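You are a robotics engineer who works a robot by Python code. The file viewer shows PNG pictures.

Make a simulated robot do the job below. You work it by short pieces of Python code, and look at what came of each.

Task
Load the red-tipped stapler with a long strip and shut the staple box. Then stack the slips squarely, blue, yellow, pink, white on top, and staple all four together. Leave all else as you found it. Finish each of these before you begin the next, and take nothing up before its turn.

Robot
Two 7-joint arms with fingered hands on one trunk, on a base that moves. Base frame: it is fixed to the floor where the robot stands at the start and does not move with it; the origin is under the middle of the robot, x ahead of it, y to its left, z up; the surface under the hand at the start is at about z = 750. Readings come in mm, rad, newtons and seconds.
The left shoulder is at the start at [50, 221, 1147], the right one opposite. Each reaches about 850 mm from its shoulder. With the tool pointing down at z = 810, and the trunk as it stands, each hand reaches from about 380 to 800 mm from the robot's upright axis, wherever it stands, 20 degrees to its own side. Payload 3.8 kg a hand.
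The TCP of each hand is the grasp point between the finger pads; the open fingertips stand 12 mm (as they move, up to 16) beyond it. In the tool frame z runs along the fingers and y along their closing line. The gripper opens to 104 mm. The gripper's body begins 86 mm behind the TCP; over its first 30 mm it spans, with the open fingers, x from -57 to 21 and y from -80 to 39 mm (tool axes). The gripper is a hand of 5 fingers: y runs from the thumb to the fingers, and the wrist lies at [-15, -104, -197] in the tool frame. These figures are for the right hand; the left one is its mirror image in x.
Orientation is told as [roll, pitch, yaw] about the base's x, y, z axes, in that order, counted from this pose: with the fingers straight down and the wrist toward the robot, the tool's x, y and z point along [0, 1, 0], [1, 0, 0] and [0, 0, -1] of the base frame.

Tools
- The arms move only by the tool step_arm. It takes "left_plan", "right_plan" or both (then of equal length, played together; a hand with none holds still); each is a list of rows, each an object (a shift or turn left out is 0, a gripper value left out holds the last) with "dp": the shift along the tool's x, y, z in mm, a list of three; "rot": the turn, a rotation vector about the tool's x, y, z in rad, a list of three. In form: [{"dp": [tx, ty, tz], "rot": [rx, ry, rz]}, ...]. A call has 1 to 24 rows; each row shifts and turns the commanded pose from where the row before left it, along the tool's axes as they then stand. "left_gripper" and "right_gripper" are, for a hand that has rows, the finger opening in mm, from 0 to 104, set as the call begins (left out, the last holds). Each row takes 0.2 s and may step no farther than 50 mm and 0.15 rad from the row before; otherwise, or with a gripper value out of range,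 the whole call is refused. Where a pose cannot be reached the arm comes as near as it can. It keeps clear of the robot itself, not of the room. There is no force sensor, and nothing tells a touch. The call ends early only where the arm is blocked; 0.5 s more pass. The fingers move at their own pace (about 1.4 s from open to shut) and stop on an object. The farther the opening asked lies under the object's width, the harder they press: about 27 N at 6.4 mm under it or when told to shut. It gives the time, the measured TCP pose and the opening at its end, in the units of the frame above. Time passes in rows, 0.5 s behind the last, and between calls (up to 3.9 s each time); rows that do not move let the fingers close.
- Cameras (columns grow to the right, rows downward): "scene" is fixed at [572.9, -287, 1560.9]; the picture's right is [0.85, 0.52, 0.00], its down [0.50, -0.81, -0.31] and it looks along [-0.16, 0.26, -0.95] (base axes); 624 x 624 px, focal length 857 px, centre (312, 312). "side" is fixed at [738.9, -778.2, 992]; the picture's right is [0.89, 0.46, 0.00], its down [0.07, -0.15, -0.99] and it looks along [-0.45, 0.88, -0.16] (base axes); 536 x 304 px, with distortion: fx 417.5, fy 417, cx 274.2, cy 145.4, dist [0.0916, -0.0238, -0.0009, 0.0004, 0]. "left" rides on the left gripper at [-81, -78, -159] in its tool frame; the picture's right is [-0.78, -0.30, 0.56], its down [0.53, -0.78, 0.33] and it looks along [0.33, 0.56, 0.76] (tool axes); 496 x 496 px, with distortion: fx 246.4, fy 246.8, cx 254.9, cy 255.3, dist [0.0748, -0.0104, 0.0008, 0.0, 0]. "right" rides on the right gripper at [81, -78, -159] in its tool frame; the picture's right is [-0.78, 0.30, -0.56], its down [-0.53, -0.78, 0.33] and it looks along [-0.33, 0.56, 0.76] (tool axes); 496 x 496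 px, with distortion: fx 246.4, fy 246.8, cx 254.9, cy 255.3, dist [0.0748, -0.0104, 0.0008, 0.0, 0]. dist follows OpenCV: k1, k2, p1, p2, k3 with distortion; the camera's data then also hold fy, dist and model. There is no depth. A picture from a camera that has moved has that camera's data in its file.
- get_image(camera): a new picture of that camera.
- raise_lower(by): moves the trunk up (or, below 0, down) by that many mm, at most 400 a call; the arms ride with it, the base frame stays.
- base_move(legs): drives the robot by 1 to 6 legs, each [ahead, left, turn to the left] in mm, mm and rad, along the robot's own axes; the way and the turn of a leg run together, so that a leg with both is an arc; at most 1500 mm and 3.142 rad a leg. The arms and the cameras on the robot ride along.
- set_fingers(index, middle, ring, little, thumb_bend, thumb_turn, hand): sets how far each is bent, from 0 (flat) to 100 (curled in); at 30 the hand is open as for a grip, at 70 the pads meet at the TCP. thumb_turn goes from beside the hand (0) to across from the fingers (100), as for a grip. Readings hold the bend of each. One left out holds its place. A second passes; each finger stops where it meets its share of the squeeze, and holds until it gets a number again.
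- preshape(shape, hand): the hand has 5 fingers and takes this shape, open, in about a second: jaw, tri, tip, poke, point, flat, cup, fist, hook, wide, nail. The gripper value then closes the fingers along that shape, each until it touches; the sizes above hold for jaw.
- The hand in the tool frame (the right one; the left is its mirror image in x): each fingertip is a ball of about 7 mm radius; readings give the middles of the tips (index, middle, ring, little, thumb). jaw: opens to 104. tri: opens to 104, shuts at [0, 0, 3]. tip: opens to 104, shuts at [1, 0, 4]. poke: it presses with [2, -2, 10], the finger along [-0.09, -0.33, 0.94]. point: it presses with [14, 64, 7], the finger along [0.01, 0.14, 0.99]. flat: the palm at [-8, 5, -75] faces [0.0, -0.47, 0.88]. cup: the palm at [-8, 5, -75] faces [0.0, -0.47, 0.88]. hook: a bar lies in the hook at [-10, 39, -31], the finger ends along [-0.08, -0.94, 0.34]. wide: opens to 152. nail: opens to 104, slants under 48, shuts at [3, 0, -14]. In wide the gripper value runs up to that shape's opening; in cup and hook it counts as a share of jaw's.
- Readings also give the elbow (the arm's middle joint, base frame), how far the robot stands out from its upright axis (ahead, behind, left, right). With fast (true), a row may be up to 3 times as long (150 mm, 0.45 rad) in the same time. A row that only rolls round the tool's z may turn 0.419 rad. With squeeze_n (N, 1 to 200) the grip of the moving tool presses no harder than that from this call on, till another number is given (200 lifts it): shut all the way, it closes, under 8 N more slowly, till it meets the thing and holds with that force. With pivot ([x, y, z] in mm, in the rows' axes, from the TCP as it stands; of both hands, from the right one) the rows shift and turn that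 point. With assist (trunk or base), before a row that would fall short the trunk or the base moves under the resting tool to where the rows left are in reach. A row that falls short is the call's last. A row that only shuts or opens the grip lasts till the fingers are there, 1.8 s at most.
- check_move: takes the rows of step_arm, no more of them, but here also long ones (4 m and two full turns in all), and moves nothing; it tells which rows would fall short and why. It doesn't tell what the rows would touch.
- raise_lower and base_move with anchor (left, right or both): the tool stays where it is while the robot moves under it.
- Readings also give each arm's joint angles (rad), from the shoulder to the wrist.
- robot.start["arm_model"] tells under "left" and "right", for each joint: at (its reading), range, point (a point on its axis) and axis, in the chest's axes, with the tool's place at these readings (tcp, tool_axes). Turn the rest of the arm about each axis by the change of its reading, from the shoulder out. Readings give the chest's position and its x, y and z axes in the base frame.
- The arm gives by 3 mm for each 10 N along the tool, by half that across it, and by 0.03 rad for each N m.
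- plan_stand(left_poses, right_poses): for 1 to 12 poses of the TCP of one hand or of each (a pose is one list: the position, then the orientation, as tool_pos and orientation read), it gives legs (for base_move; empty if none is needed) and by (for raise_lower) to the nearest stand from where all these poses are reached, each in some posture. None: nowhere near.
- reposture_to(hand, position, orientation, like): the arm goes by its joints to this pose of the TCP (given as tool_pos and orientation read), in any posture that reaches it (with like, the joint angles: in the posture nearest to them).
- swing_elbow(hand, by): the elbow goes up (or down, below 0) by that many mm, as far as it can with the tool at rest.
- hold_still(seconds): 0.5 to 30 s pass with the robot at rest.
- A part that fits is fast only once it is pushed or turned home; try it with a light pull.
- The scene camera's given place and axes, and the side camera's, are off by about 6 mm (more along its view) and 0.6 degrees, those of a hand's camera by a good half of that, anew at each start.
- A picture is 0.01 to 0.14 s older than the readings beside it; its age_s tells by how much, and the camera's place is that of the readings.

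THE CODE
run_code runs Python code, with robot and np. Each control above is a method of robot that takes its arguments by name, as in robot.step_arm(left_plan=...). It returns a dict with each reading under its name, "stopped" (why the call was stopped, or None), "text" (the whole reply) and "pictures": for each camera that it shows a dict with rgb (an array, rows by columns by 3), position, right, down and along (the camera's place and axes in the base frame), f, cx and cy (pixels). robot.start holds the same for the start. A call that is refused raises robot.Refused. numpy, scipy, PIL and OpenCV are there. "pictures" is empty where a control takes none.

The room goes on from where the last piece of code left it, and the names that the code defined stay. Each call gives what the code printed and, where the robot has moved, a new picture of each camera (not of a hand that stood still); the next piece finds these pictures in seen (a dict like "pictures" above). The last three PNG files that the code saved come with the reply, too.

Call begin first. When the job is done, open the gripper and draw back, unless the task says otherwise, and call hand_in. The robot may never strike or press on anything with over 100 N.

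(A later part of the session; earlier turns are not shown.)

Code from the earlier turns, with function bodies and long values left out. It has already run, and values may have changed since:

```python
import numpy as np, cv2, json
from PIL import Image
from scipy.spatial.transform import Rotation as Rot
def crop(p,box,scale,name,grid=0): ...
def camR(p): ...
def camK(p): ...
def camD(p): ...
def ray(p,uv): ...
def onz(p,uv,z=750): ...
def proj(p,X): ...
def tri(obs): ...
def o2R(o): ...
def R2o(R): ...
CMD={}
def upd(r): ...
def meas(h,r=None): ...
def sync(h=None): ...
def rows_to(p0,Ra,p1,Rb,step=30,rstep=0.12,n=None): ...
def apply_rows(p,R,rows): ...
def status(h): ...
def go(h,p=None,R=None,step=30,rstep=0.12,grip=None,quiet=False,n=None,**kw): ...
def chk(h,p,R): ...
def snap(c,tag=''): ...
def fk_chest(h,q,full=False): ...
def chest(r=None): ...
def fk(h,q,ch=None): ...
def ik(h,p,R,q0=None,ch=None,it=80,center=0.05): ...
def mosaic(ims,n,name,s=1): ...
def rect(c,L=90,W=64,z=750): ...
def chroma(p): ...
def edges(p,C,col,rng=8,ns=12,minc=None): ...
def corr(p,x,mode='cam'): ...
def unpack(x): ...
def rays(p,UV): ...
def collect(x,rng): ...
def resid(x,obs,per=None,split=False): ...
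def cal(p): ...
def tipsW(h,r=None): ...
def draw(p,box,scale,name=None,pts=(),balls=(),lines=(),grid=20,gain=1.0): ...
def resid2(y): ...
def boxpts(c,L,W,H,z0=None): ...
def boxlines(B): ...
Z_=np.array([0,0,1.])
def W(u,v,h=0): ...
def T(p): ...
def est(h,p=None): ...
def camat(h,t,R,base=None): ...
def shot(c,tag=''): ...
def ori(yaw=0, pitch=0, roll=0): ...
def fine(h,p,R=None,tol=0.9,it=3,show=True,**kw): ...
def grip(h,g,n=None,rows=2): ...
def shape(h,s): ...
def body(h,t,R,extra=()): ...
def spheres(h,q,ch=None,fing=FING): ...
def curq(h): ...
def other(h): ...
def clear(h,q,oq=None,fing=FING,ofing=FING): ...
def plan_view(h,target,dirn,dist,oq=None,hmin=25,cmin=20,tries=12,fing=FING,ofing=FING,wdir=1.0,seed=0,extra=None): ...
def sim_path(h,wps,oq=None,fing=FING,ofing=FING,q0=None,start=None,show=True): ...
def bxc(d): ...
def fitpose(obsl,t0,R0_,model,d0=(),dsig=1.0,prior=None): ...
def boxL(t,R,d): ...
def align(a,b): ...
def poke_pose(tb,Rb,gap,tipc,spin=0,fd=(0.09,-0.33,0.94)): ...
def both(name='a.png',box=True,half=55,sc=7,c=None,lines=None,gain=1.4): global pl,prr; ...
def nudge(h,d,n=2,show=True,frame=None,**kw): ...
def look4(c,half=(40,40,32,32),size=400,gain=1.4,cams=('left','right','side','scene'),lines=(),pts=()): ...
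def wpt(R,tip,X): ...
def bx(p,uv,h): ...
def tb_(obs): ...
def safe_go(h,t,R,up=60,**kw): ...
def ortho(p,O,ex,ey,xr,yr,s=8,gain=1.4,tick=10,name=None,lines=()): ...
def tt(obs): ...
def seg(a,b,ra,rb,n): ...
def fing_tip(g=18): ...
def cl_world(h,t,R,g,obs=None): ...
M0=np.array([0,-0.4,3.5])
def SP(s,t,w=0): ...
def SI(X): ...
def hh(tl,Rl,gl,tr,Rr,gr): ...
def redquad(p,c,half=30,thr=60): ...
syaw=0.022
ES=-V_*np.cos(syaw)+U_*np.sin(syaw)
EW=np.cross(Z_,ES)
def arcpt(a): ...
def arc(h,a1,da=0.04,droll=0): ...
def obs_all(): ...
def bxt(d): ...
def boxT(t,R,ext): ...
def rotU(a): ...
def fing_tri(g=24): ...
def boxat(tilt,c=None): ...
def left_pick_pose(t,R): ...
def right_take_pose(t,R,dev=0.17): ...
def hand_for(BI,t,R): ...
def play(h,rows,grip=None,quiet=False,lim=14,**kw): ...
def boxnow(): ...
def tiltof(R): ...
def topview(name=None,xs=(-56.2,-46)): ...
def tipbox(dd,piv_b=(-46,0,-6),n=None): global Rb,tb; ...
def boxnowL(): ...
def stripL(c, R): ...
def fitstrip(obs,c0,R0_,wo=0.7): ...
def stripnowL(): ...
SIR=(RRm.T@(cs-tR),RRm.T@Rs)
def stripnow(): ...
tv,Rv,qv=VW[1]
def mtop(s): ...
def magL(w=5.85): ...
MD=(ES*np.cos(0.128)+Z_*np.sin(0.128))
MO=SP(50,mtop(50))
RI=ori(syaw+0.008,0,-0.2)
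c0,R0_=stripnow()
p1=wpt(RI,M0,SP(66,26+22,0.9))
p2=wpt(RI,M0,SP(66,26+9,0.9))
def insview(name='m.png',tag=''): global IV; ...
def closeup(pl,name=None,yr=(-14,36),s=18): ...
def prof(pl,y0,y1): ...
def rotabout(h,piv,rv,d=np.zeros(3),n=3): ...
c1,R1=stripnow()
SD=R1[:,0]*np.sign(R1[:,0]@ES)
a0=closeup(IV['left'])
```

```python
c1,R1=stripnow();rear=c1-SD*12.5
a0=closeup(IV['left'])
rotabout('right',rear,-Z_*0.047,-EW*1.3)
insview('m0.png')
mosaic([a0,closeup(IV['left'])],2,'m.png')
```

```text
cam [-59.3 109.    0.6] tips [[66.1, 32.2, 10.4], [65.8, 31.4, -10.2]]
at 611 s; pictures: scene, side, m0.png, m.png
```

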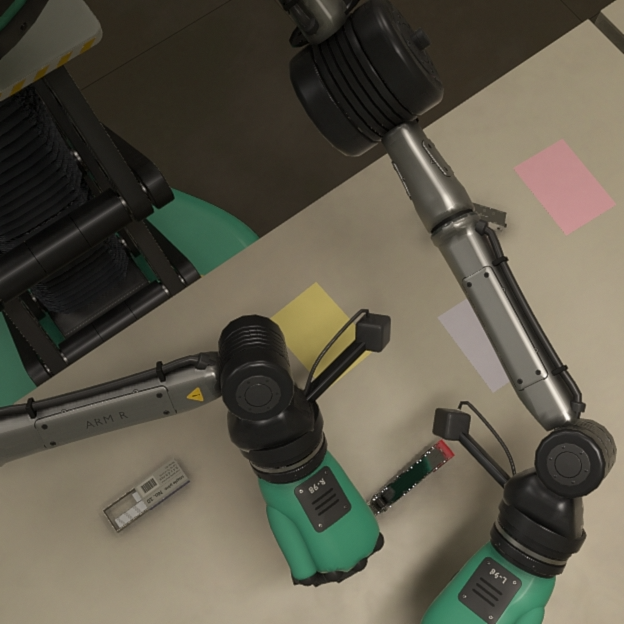

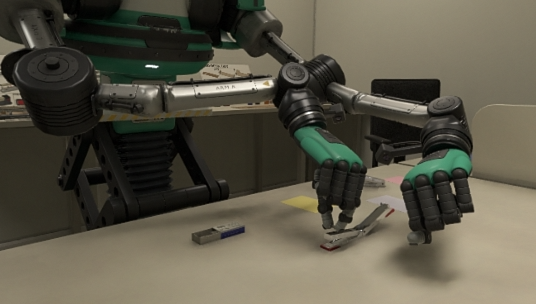

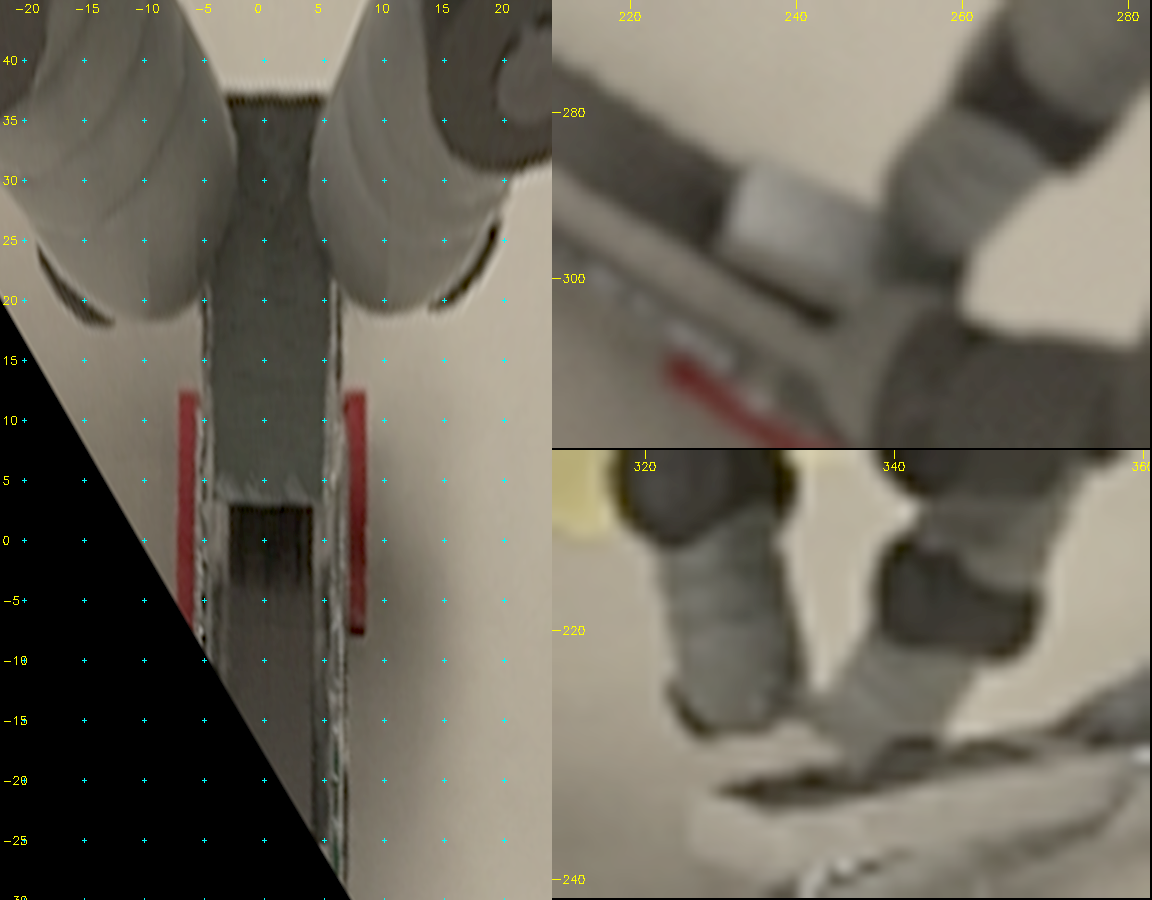

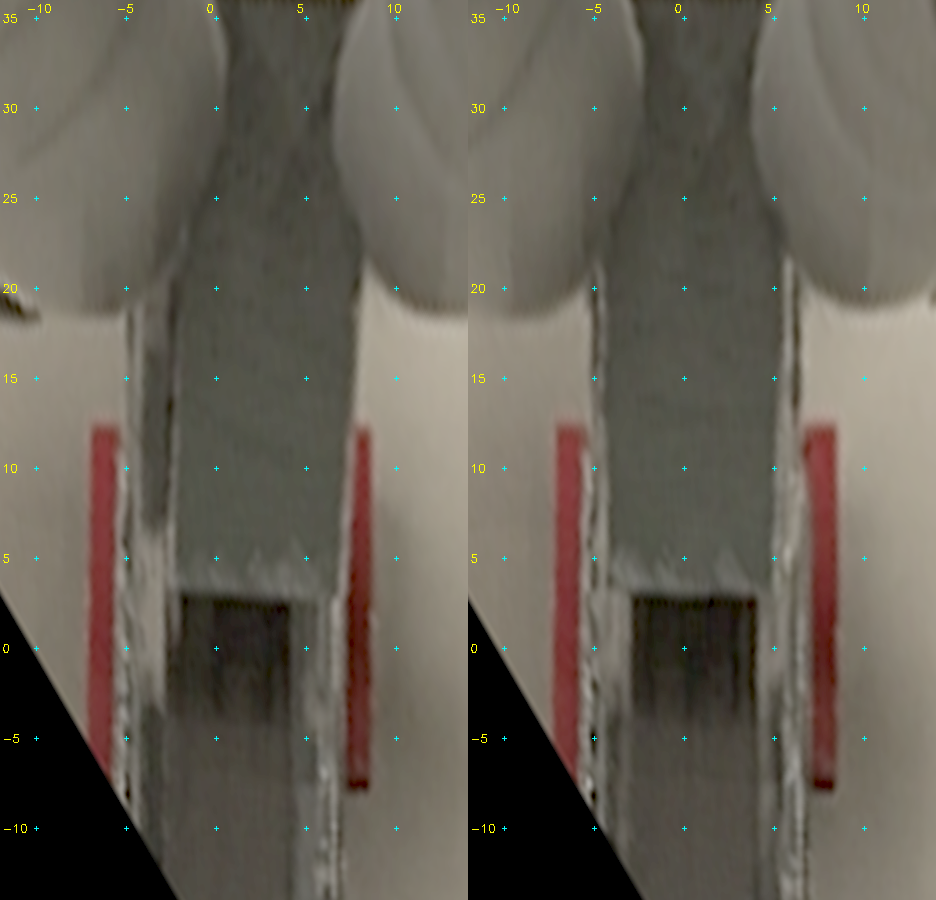

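```python
a0=closeup(IV['left'])
nudge('right',-Z_*2.5+EW*0.3)
insview('m0.png')
mosaic([a0,closeup(IV['left'])],2,'m.png')
```

```text
cmd [ 0.3  0.  -2.5] est [ 0.6 -0.1 -2. ] fk [ 1.1 -0.3 -2.4] q [ 0.993  0.127 -1.258  1.459  0.101 -1.518  1.098] chest [55.3, -75.8, 1154.0]
cam [-59.2 109.    0.5] tips [[66.2, 30.1, 11.1], [65.9, 29.4, -9.5]]
at 612 s; pictures: scene, side, m0.png, m.png
```

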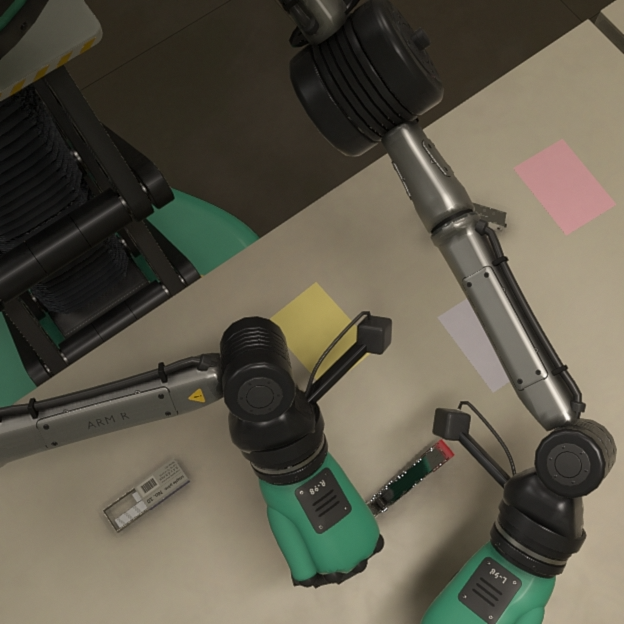

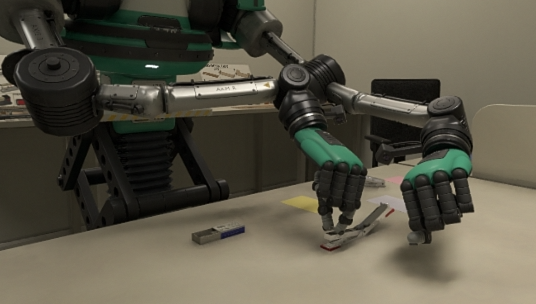

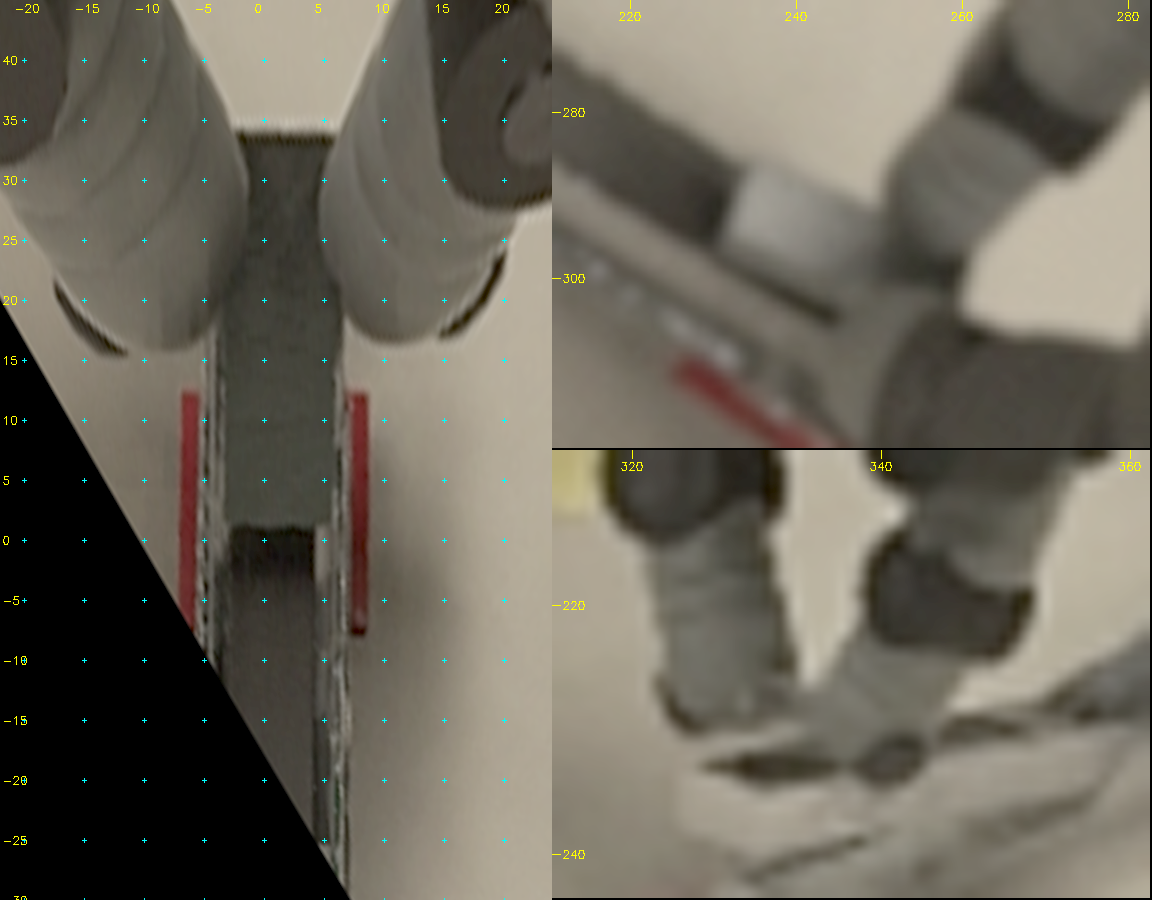

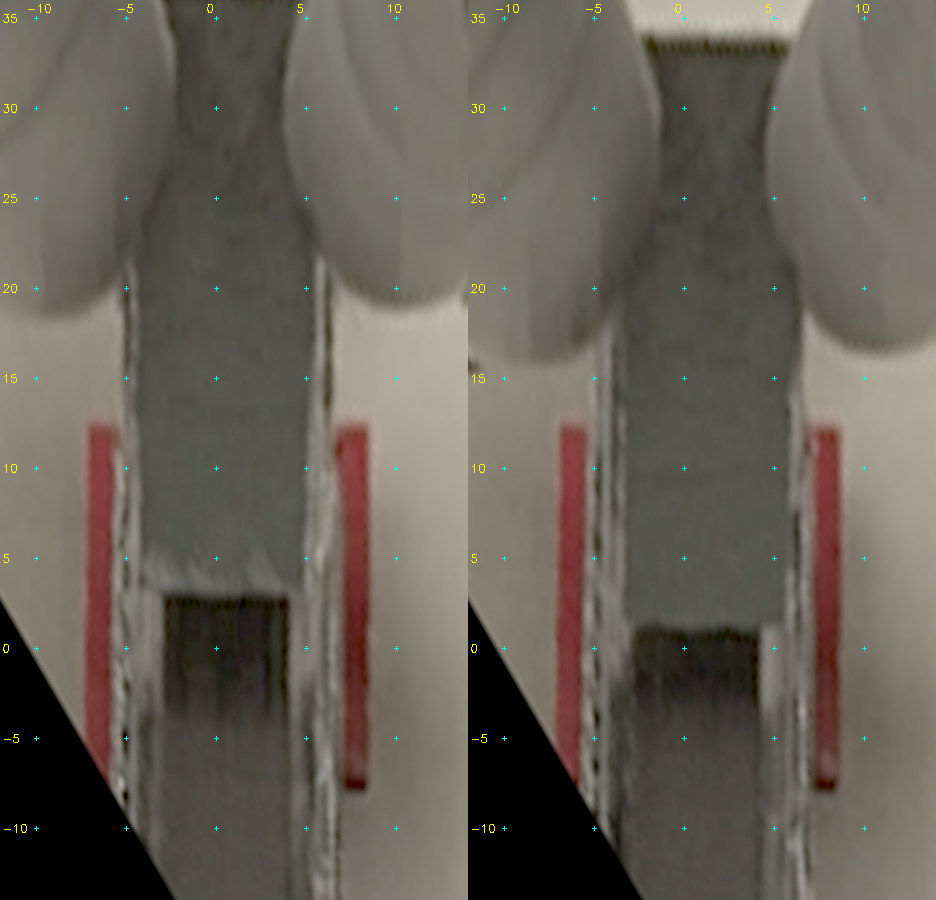

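```python
a0=closeup(IV['left']);r0=IV['right']
nudge('right',-Z_*0.5-EW*0.5)
insview('m0.png');a1=closeup(IV['left'])
mosaic([a0,a1],2,'m.png')
```

```text
cmd [-0.5 -0.  -0.5] est [-0.7 -0.6 -1.2] fk [-1.4 -0.  -1.2] q [ 0.99   0.129 -1.26   1.463  0.099 -1.518  1.1  ] chest [55.3, -75.8, 1154.0]
cam [-59.2 109.    0.6] tips [[66.8, 28.9, 10.4], [66.5, 28.2, -10.2]]
at 613 s; pictures: scene, side, m0.png, m.png
```

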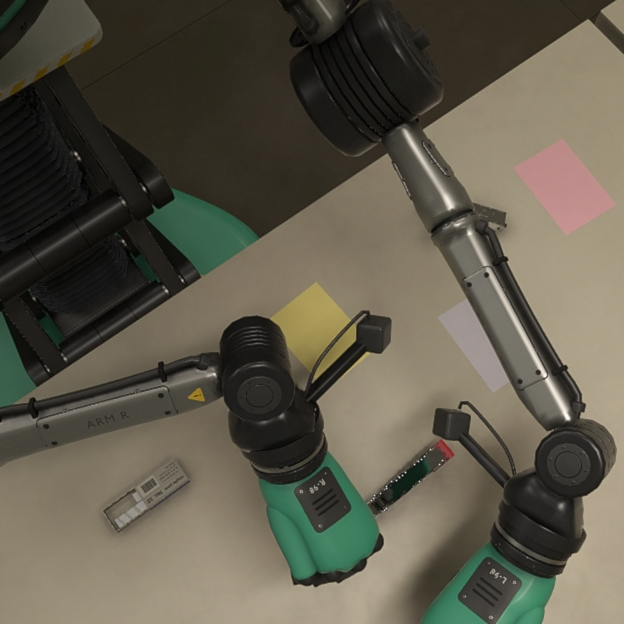

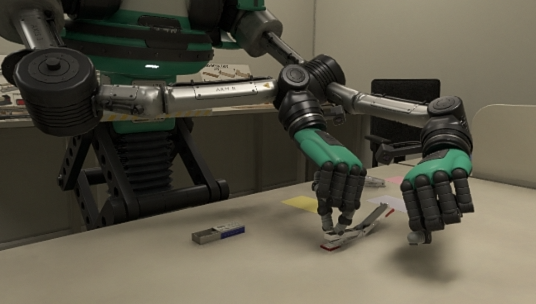

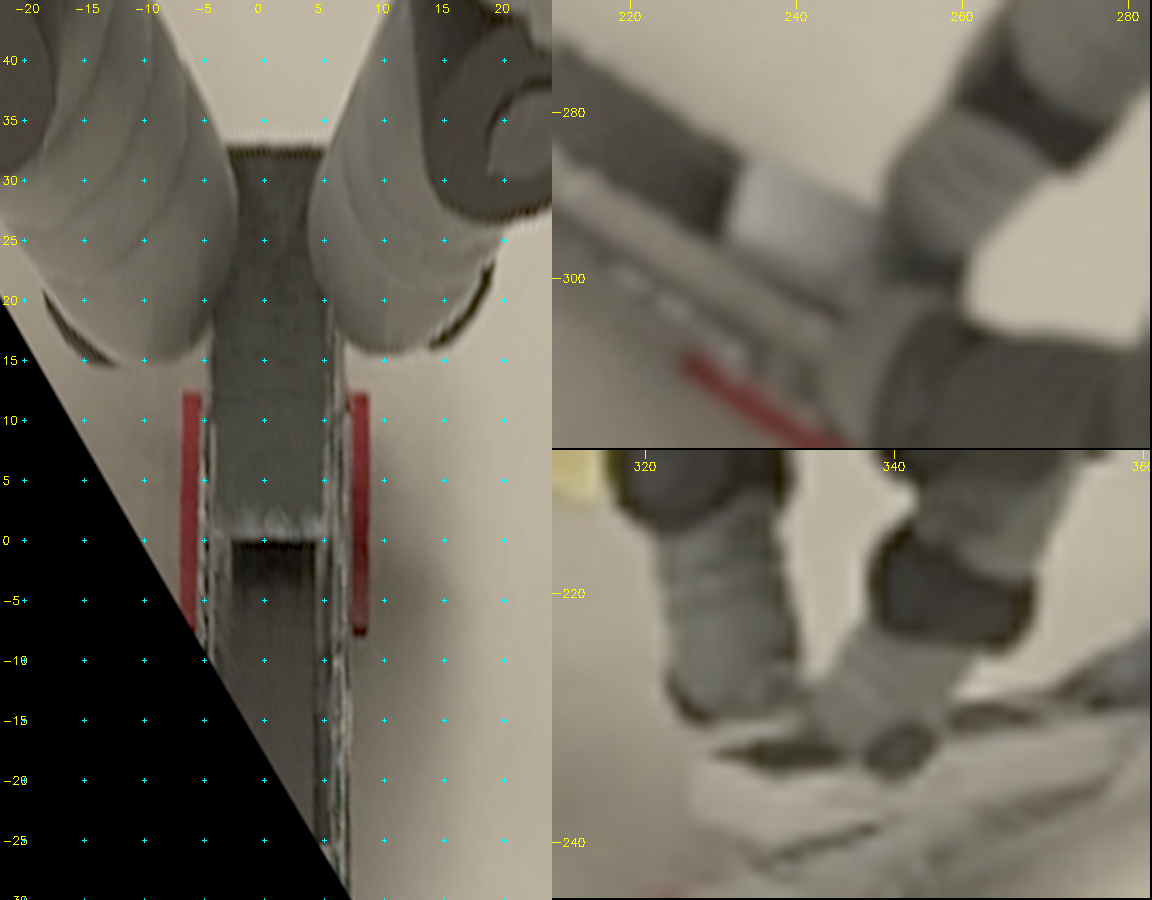

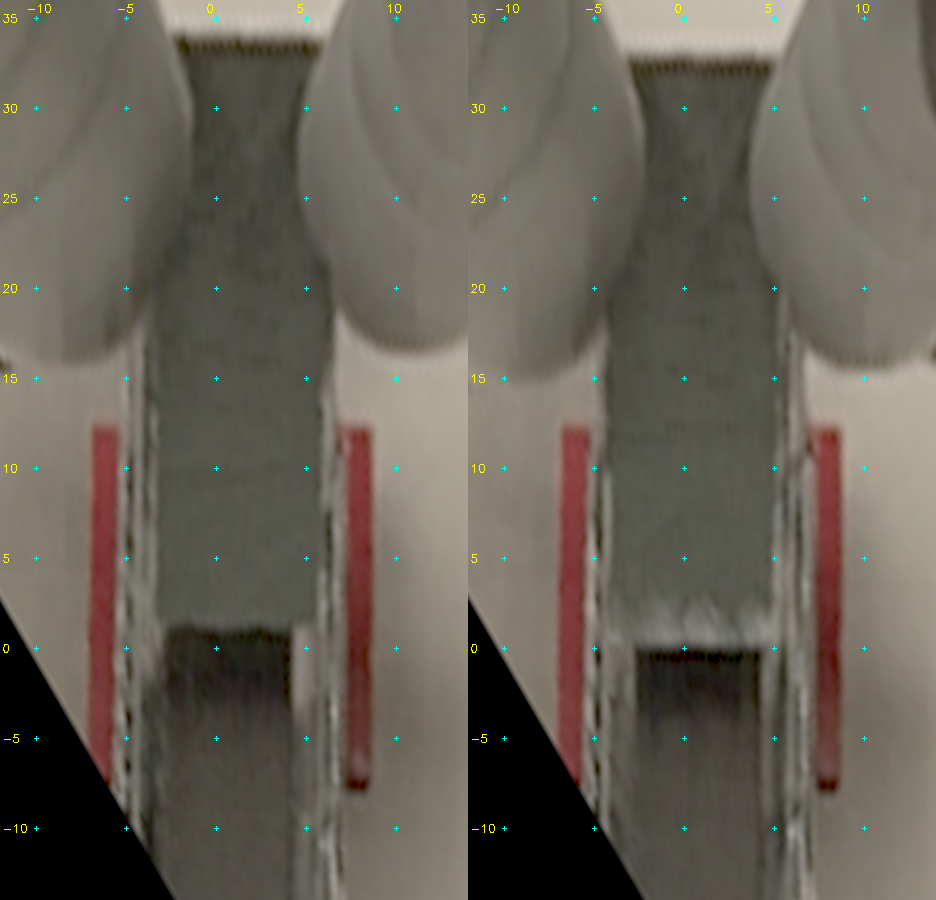

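```python
a0=closeup(IV['left'])
nudge('right',-Z_*1.5+EW*0.2)
insview('m0.png');a1=closeup(IV['left'])
mosaic([a0,a1],2,'m.png')
```

```text
cmd [ 0.2  0.  -1.5] est [-0.8  1.3 -1.8] fk [-0.7  0.3 -1.9] q [ 0.988  0.127 -1.262  1.459  0.098 -1.517  1.101] chest [55.3, -75.8, 1154.0]
cam [-59.2 109.    0.6] tips [[65.5, 27.1, 9.6], [65.2, 26.4, -11.0]]
at 613 s; pictures: scene, side, m0.png, m.png
```

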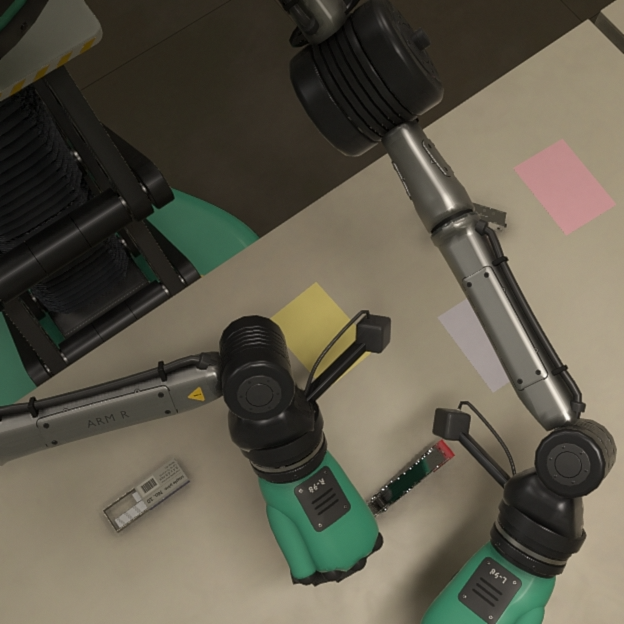

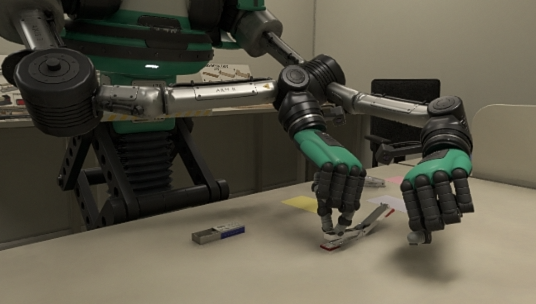

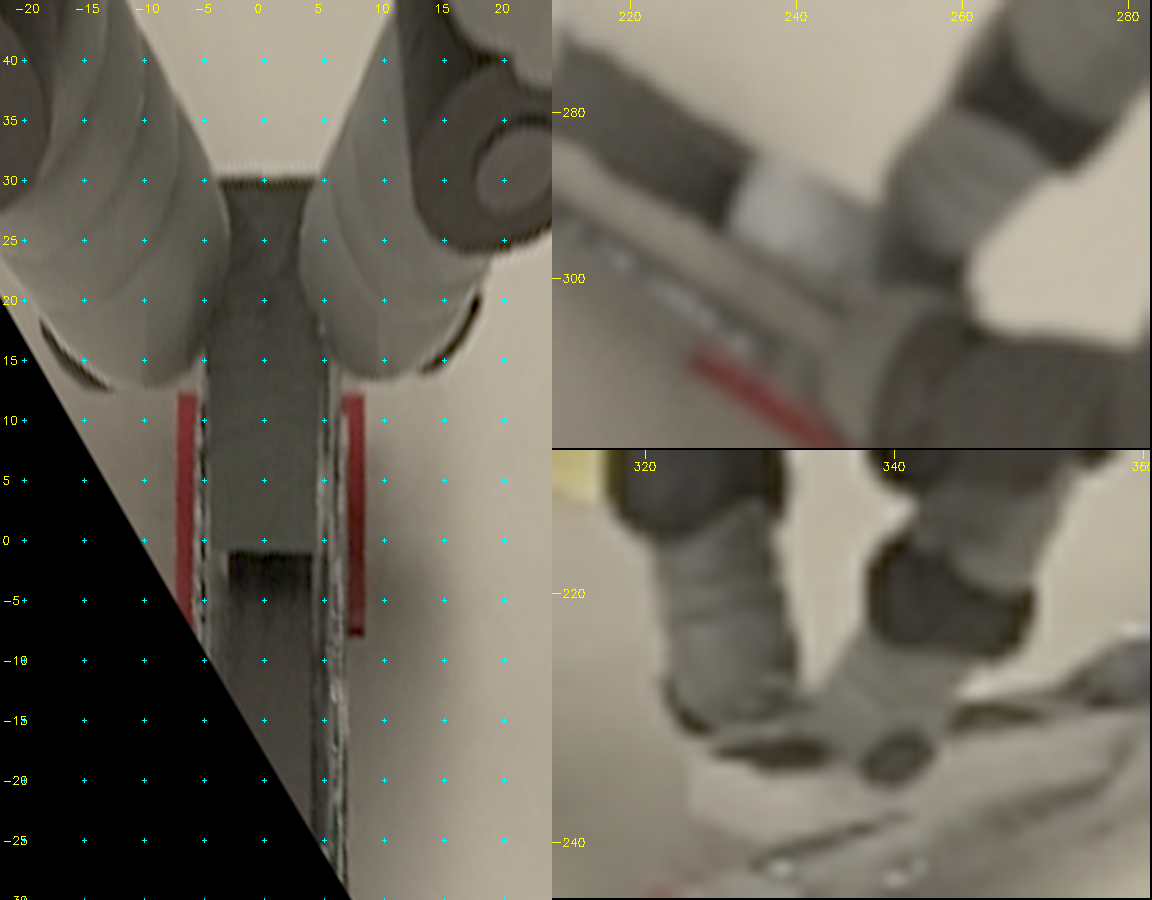

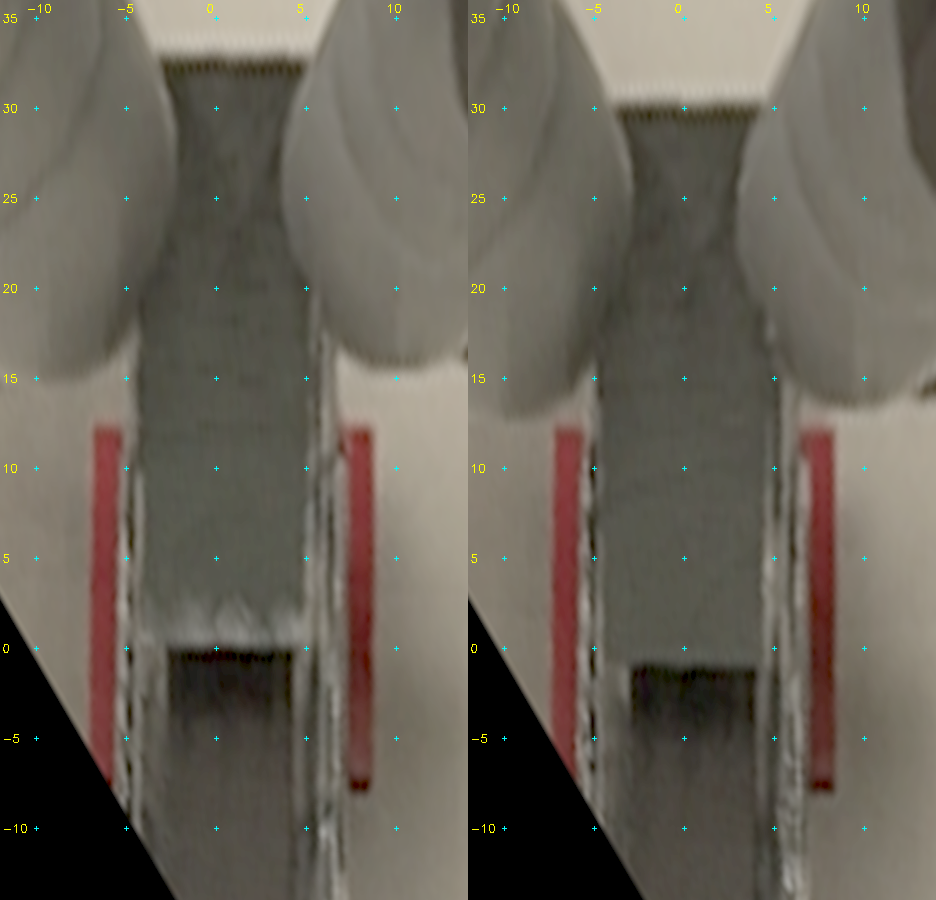

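```python
a0=closeup(IV['left'])
nudge('right',EW*0.6)
insview('m0.png');a1=closeup(IV['left'])
mosaic([a0,a1],2,'m.png')
```

```text
cmd [0.6 0.  0. ] est [ 0.8 -1.1  1. ] fk [ 0.9 -0.1  1.3] q [ 0.99   0.127 -1.26   1.459  0.099 -1.517  1.098] chest [55.3, -75.8, 1154.0]
cam [-59.2 109.    0.6] tips [[66.6, 28.2, 10.4], [66.3, 27.4, -10.2]]
at 614 s; pictures: scene, side, m0.png, m.png
```

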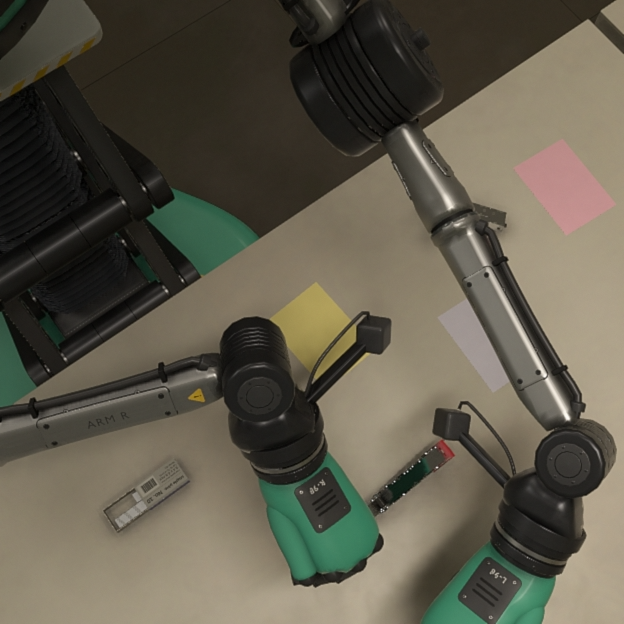

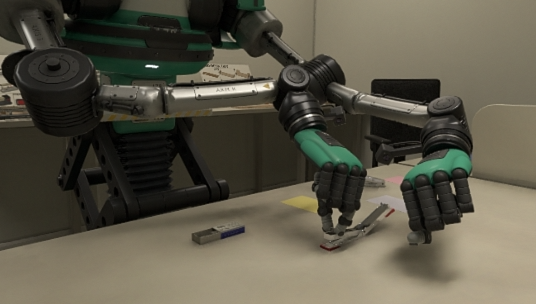

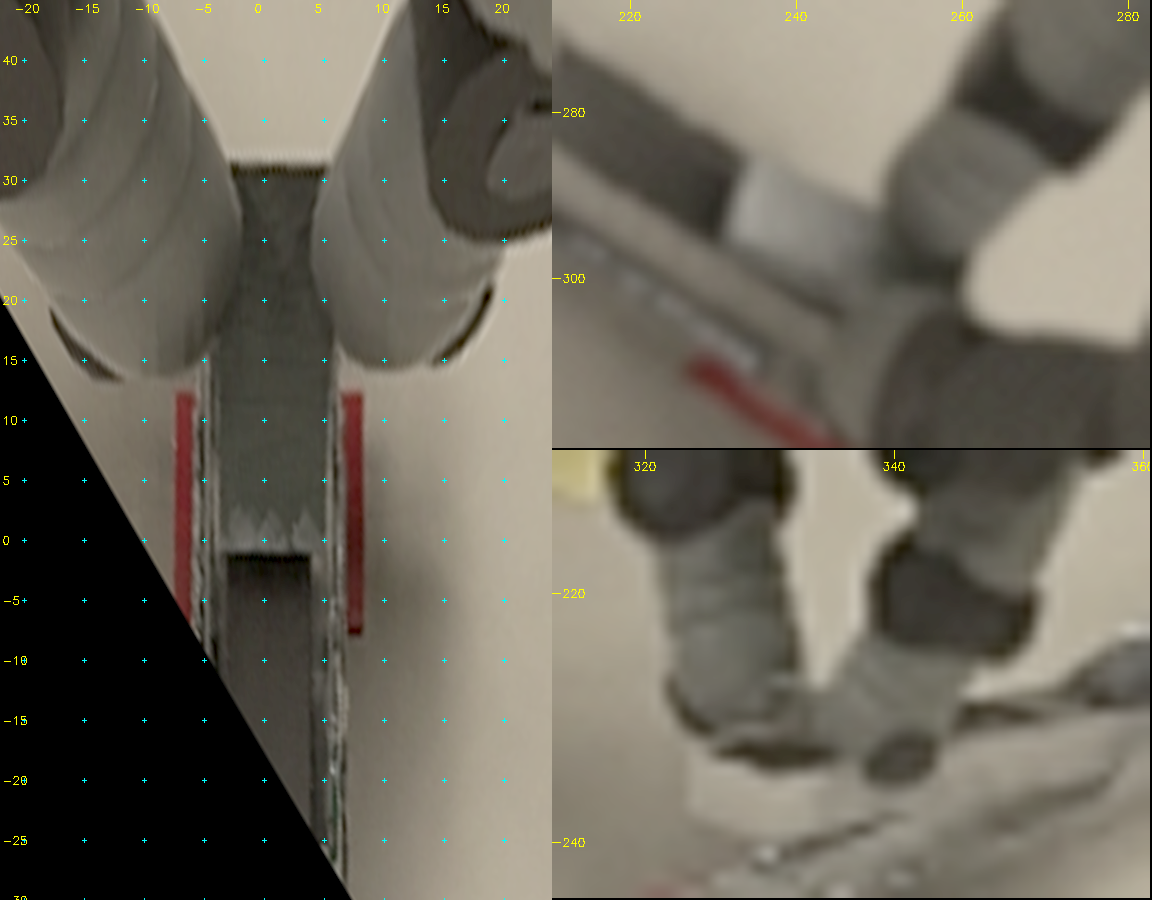

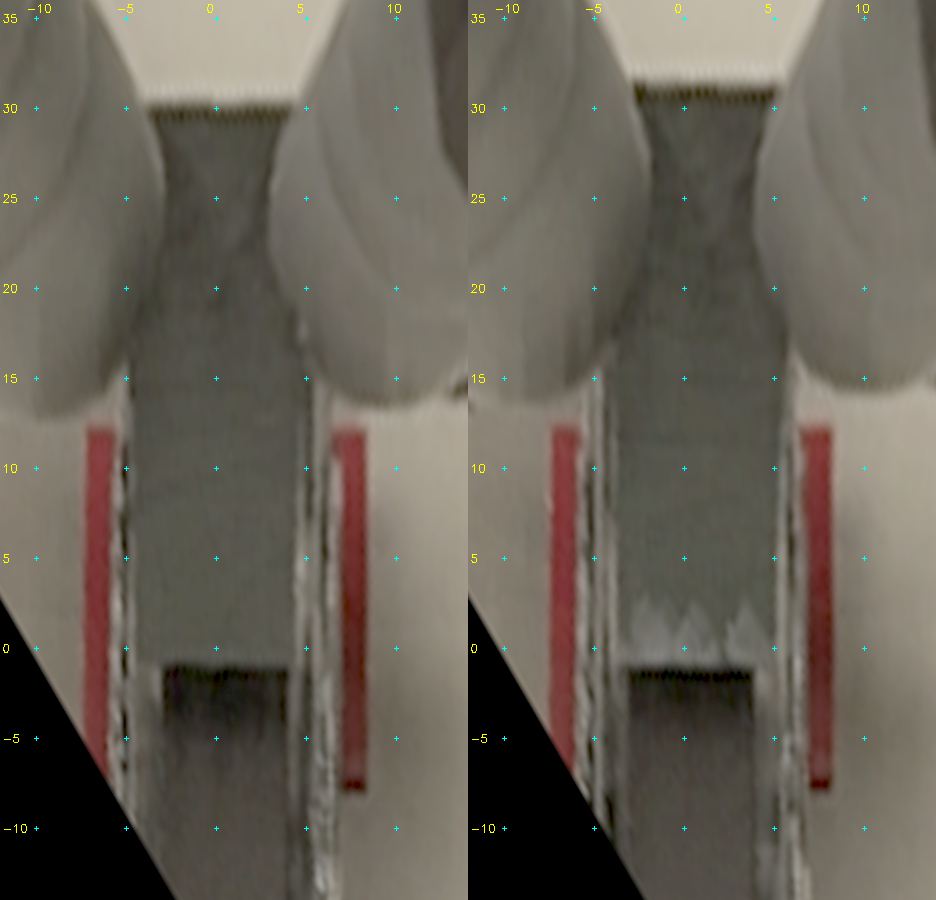

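```python
a0=closeup(IV['left'])
nudge('right',-Z_*2.0+EW*0.15)
insview('m0.png');a1=closeup(IV['left'])
mosaic([a0,a1],2,'m.png')
```

```text
cmd [ 0.1  0.  -2. ] est [-0.  -0.2 -2.1] fk [ 0.6 -0.4 -2.5] q [ 0.988  0.126 -1.262  1.452  0.096 -1.511  1.1  ] chest [55.2, -75.8, 1154.0]
cam [-59.2 109.    0.5] tips [[66.8, 26.1, 10.3], [66.5, 25.3, -10.3]]
at 615 s; pictures: scene, side, m0.png, m.png
```

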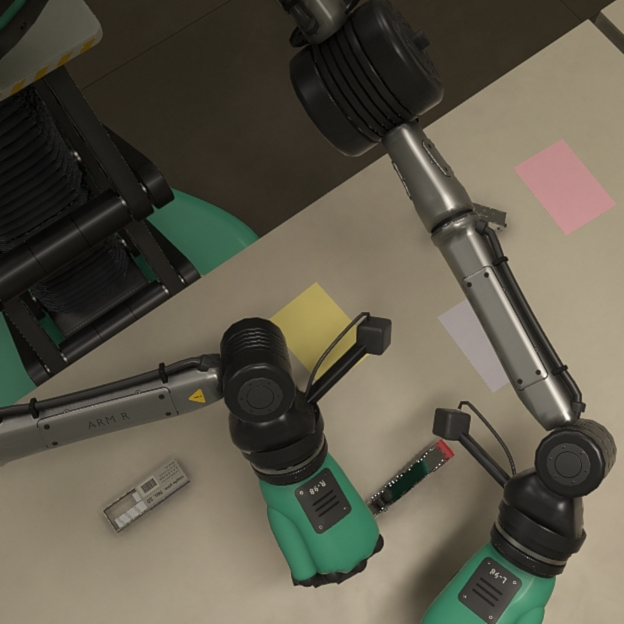

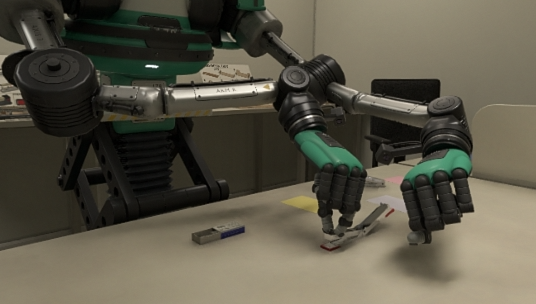

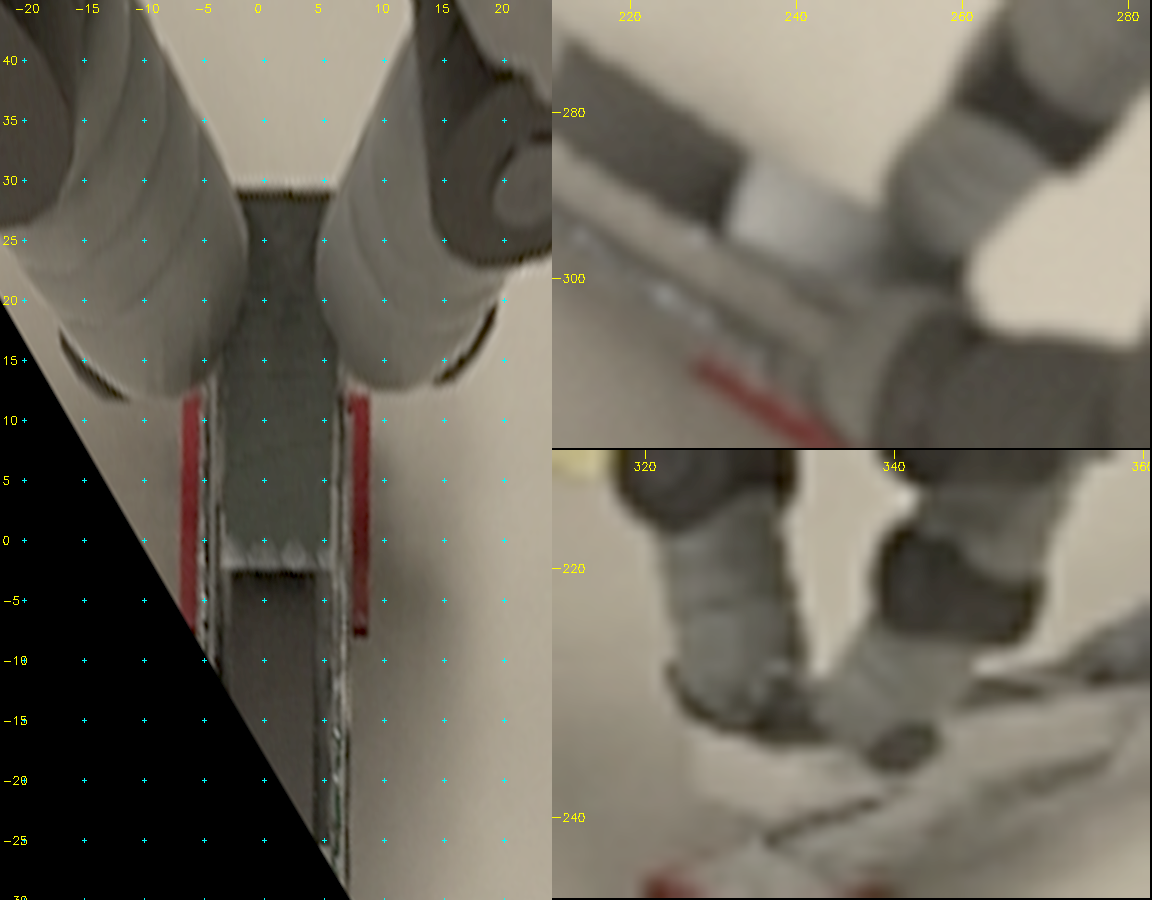

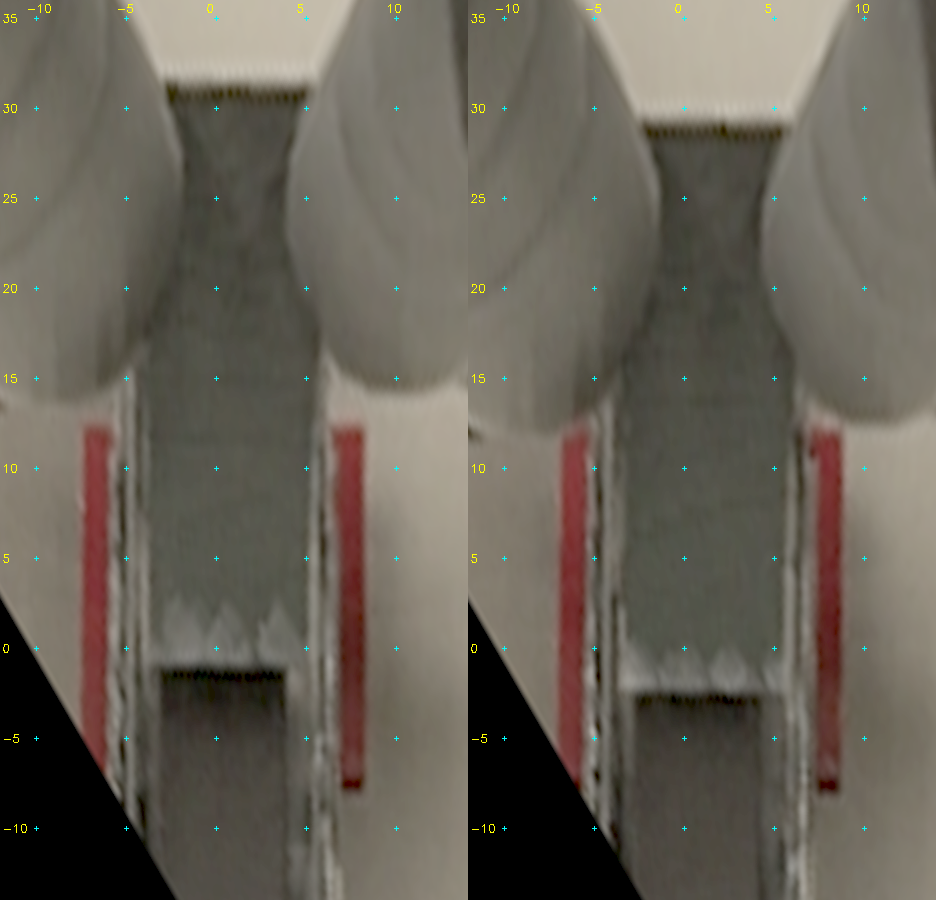

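```python
nudge('right',-Z_*1.0)
insview('m0.png');a0=closeup(IV['left'])
mosaic([a0],1,'m.png')
```

```text
cmd [ 0.  0. -1.] est [ 0.8  1.1 -1. ] fk [ 0.5 -0.  -0.4] q [ 0.988  0.126 -1.262  1.45   0.096 -1.508  1.1  ] chest [55.1, -75.8, 1154.0]
cam [-59.2 109.1   0.4] tips [[65.7, 25.1, 11.1], [65.4, 24.3, -9.5]]
at 615 s; pictures: scene, side, m0.png, m.png
```

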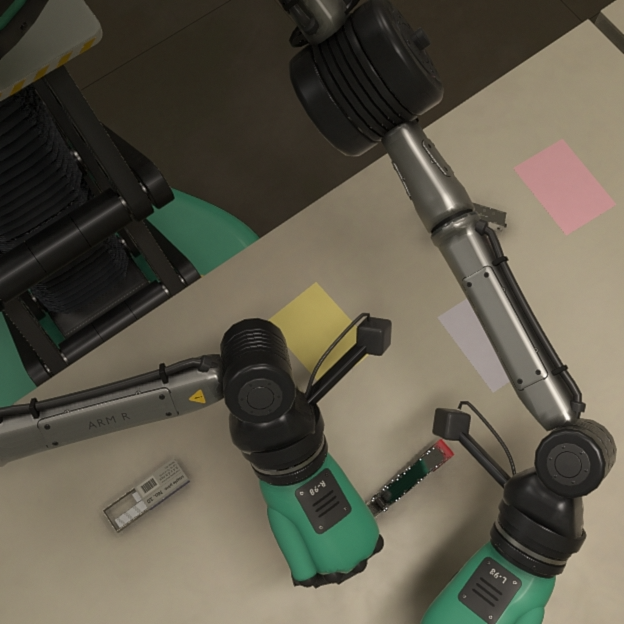

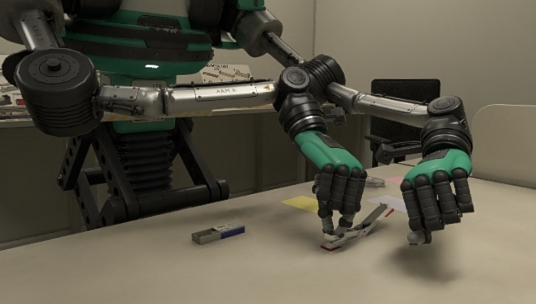

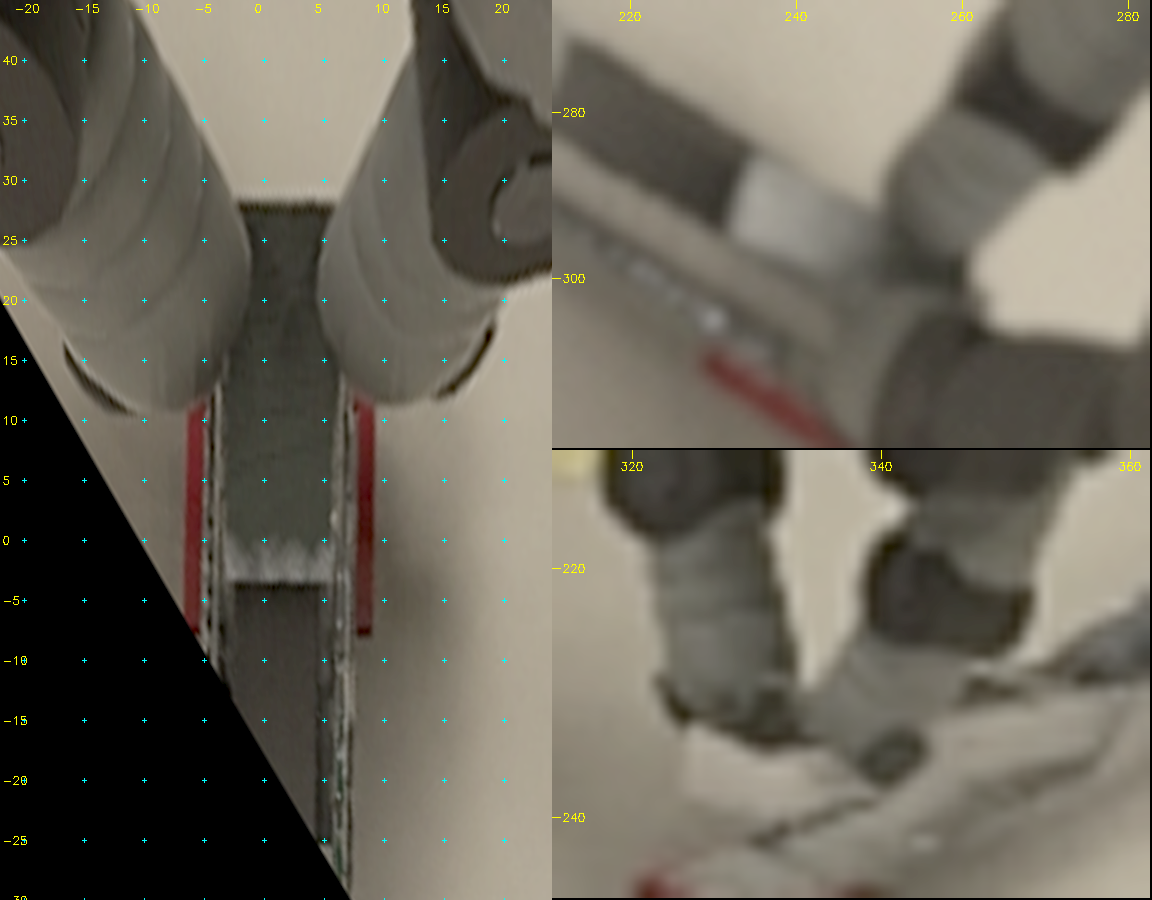

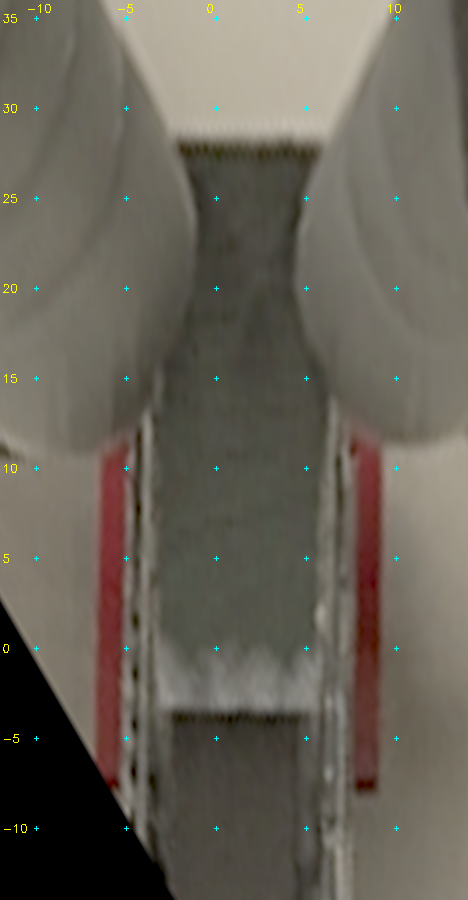

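```python
nudge('right',-Z_*1.0)
insview('m0.png');a0=closeup(IV['left'])
r=grip('right',16,3,rows=8)
insview('m0.png');a1=closeup(IV['left'])
mosaic([a0,a1],2,'m.png')
```

```text
cmd [ 0.  0. -1.] est [-0.1  0.1 -0.5] fk [-0.7  0.8 -0.5] q [ 0.986  0.124 -1.262  1.449  0.094 -1.508  1.101] chest [55.0, -75.7, 1154.0]
cam [-59.2 109.2   0.3] tips [[65.6, 24.6, 11.0], [65.3, 23.8, -9.6]]
right gap 13.9 tips [[-0.1, 15.2, 4.2], [-9.5, -4.3, -46.2], [-24.8, -7.4, -57.0], [-35.9, -8.6, -62.5], [1.0, -16.3, 3.4]] bend [63.0, 93.0, 95.0, 96.0, 64.0, 100.0]
cam [-59.2 109.    0.6] tips [[66.0, 24.1, 17.7], [64.7, 22.1, -13.7]]
at 619 s; pictures: scene, right, side, m0.png, m.png
```

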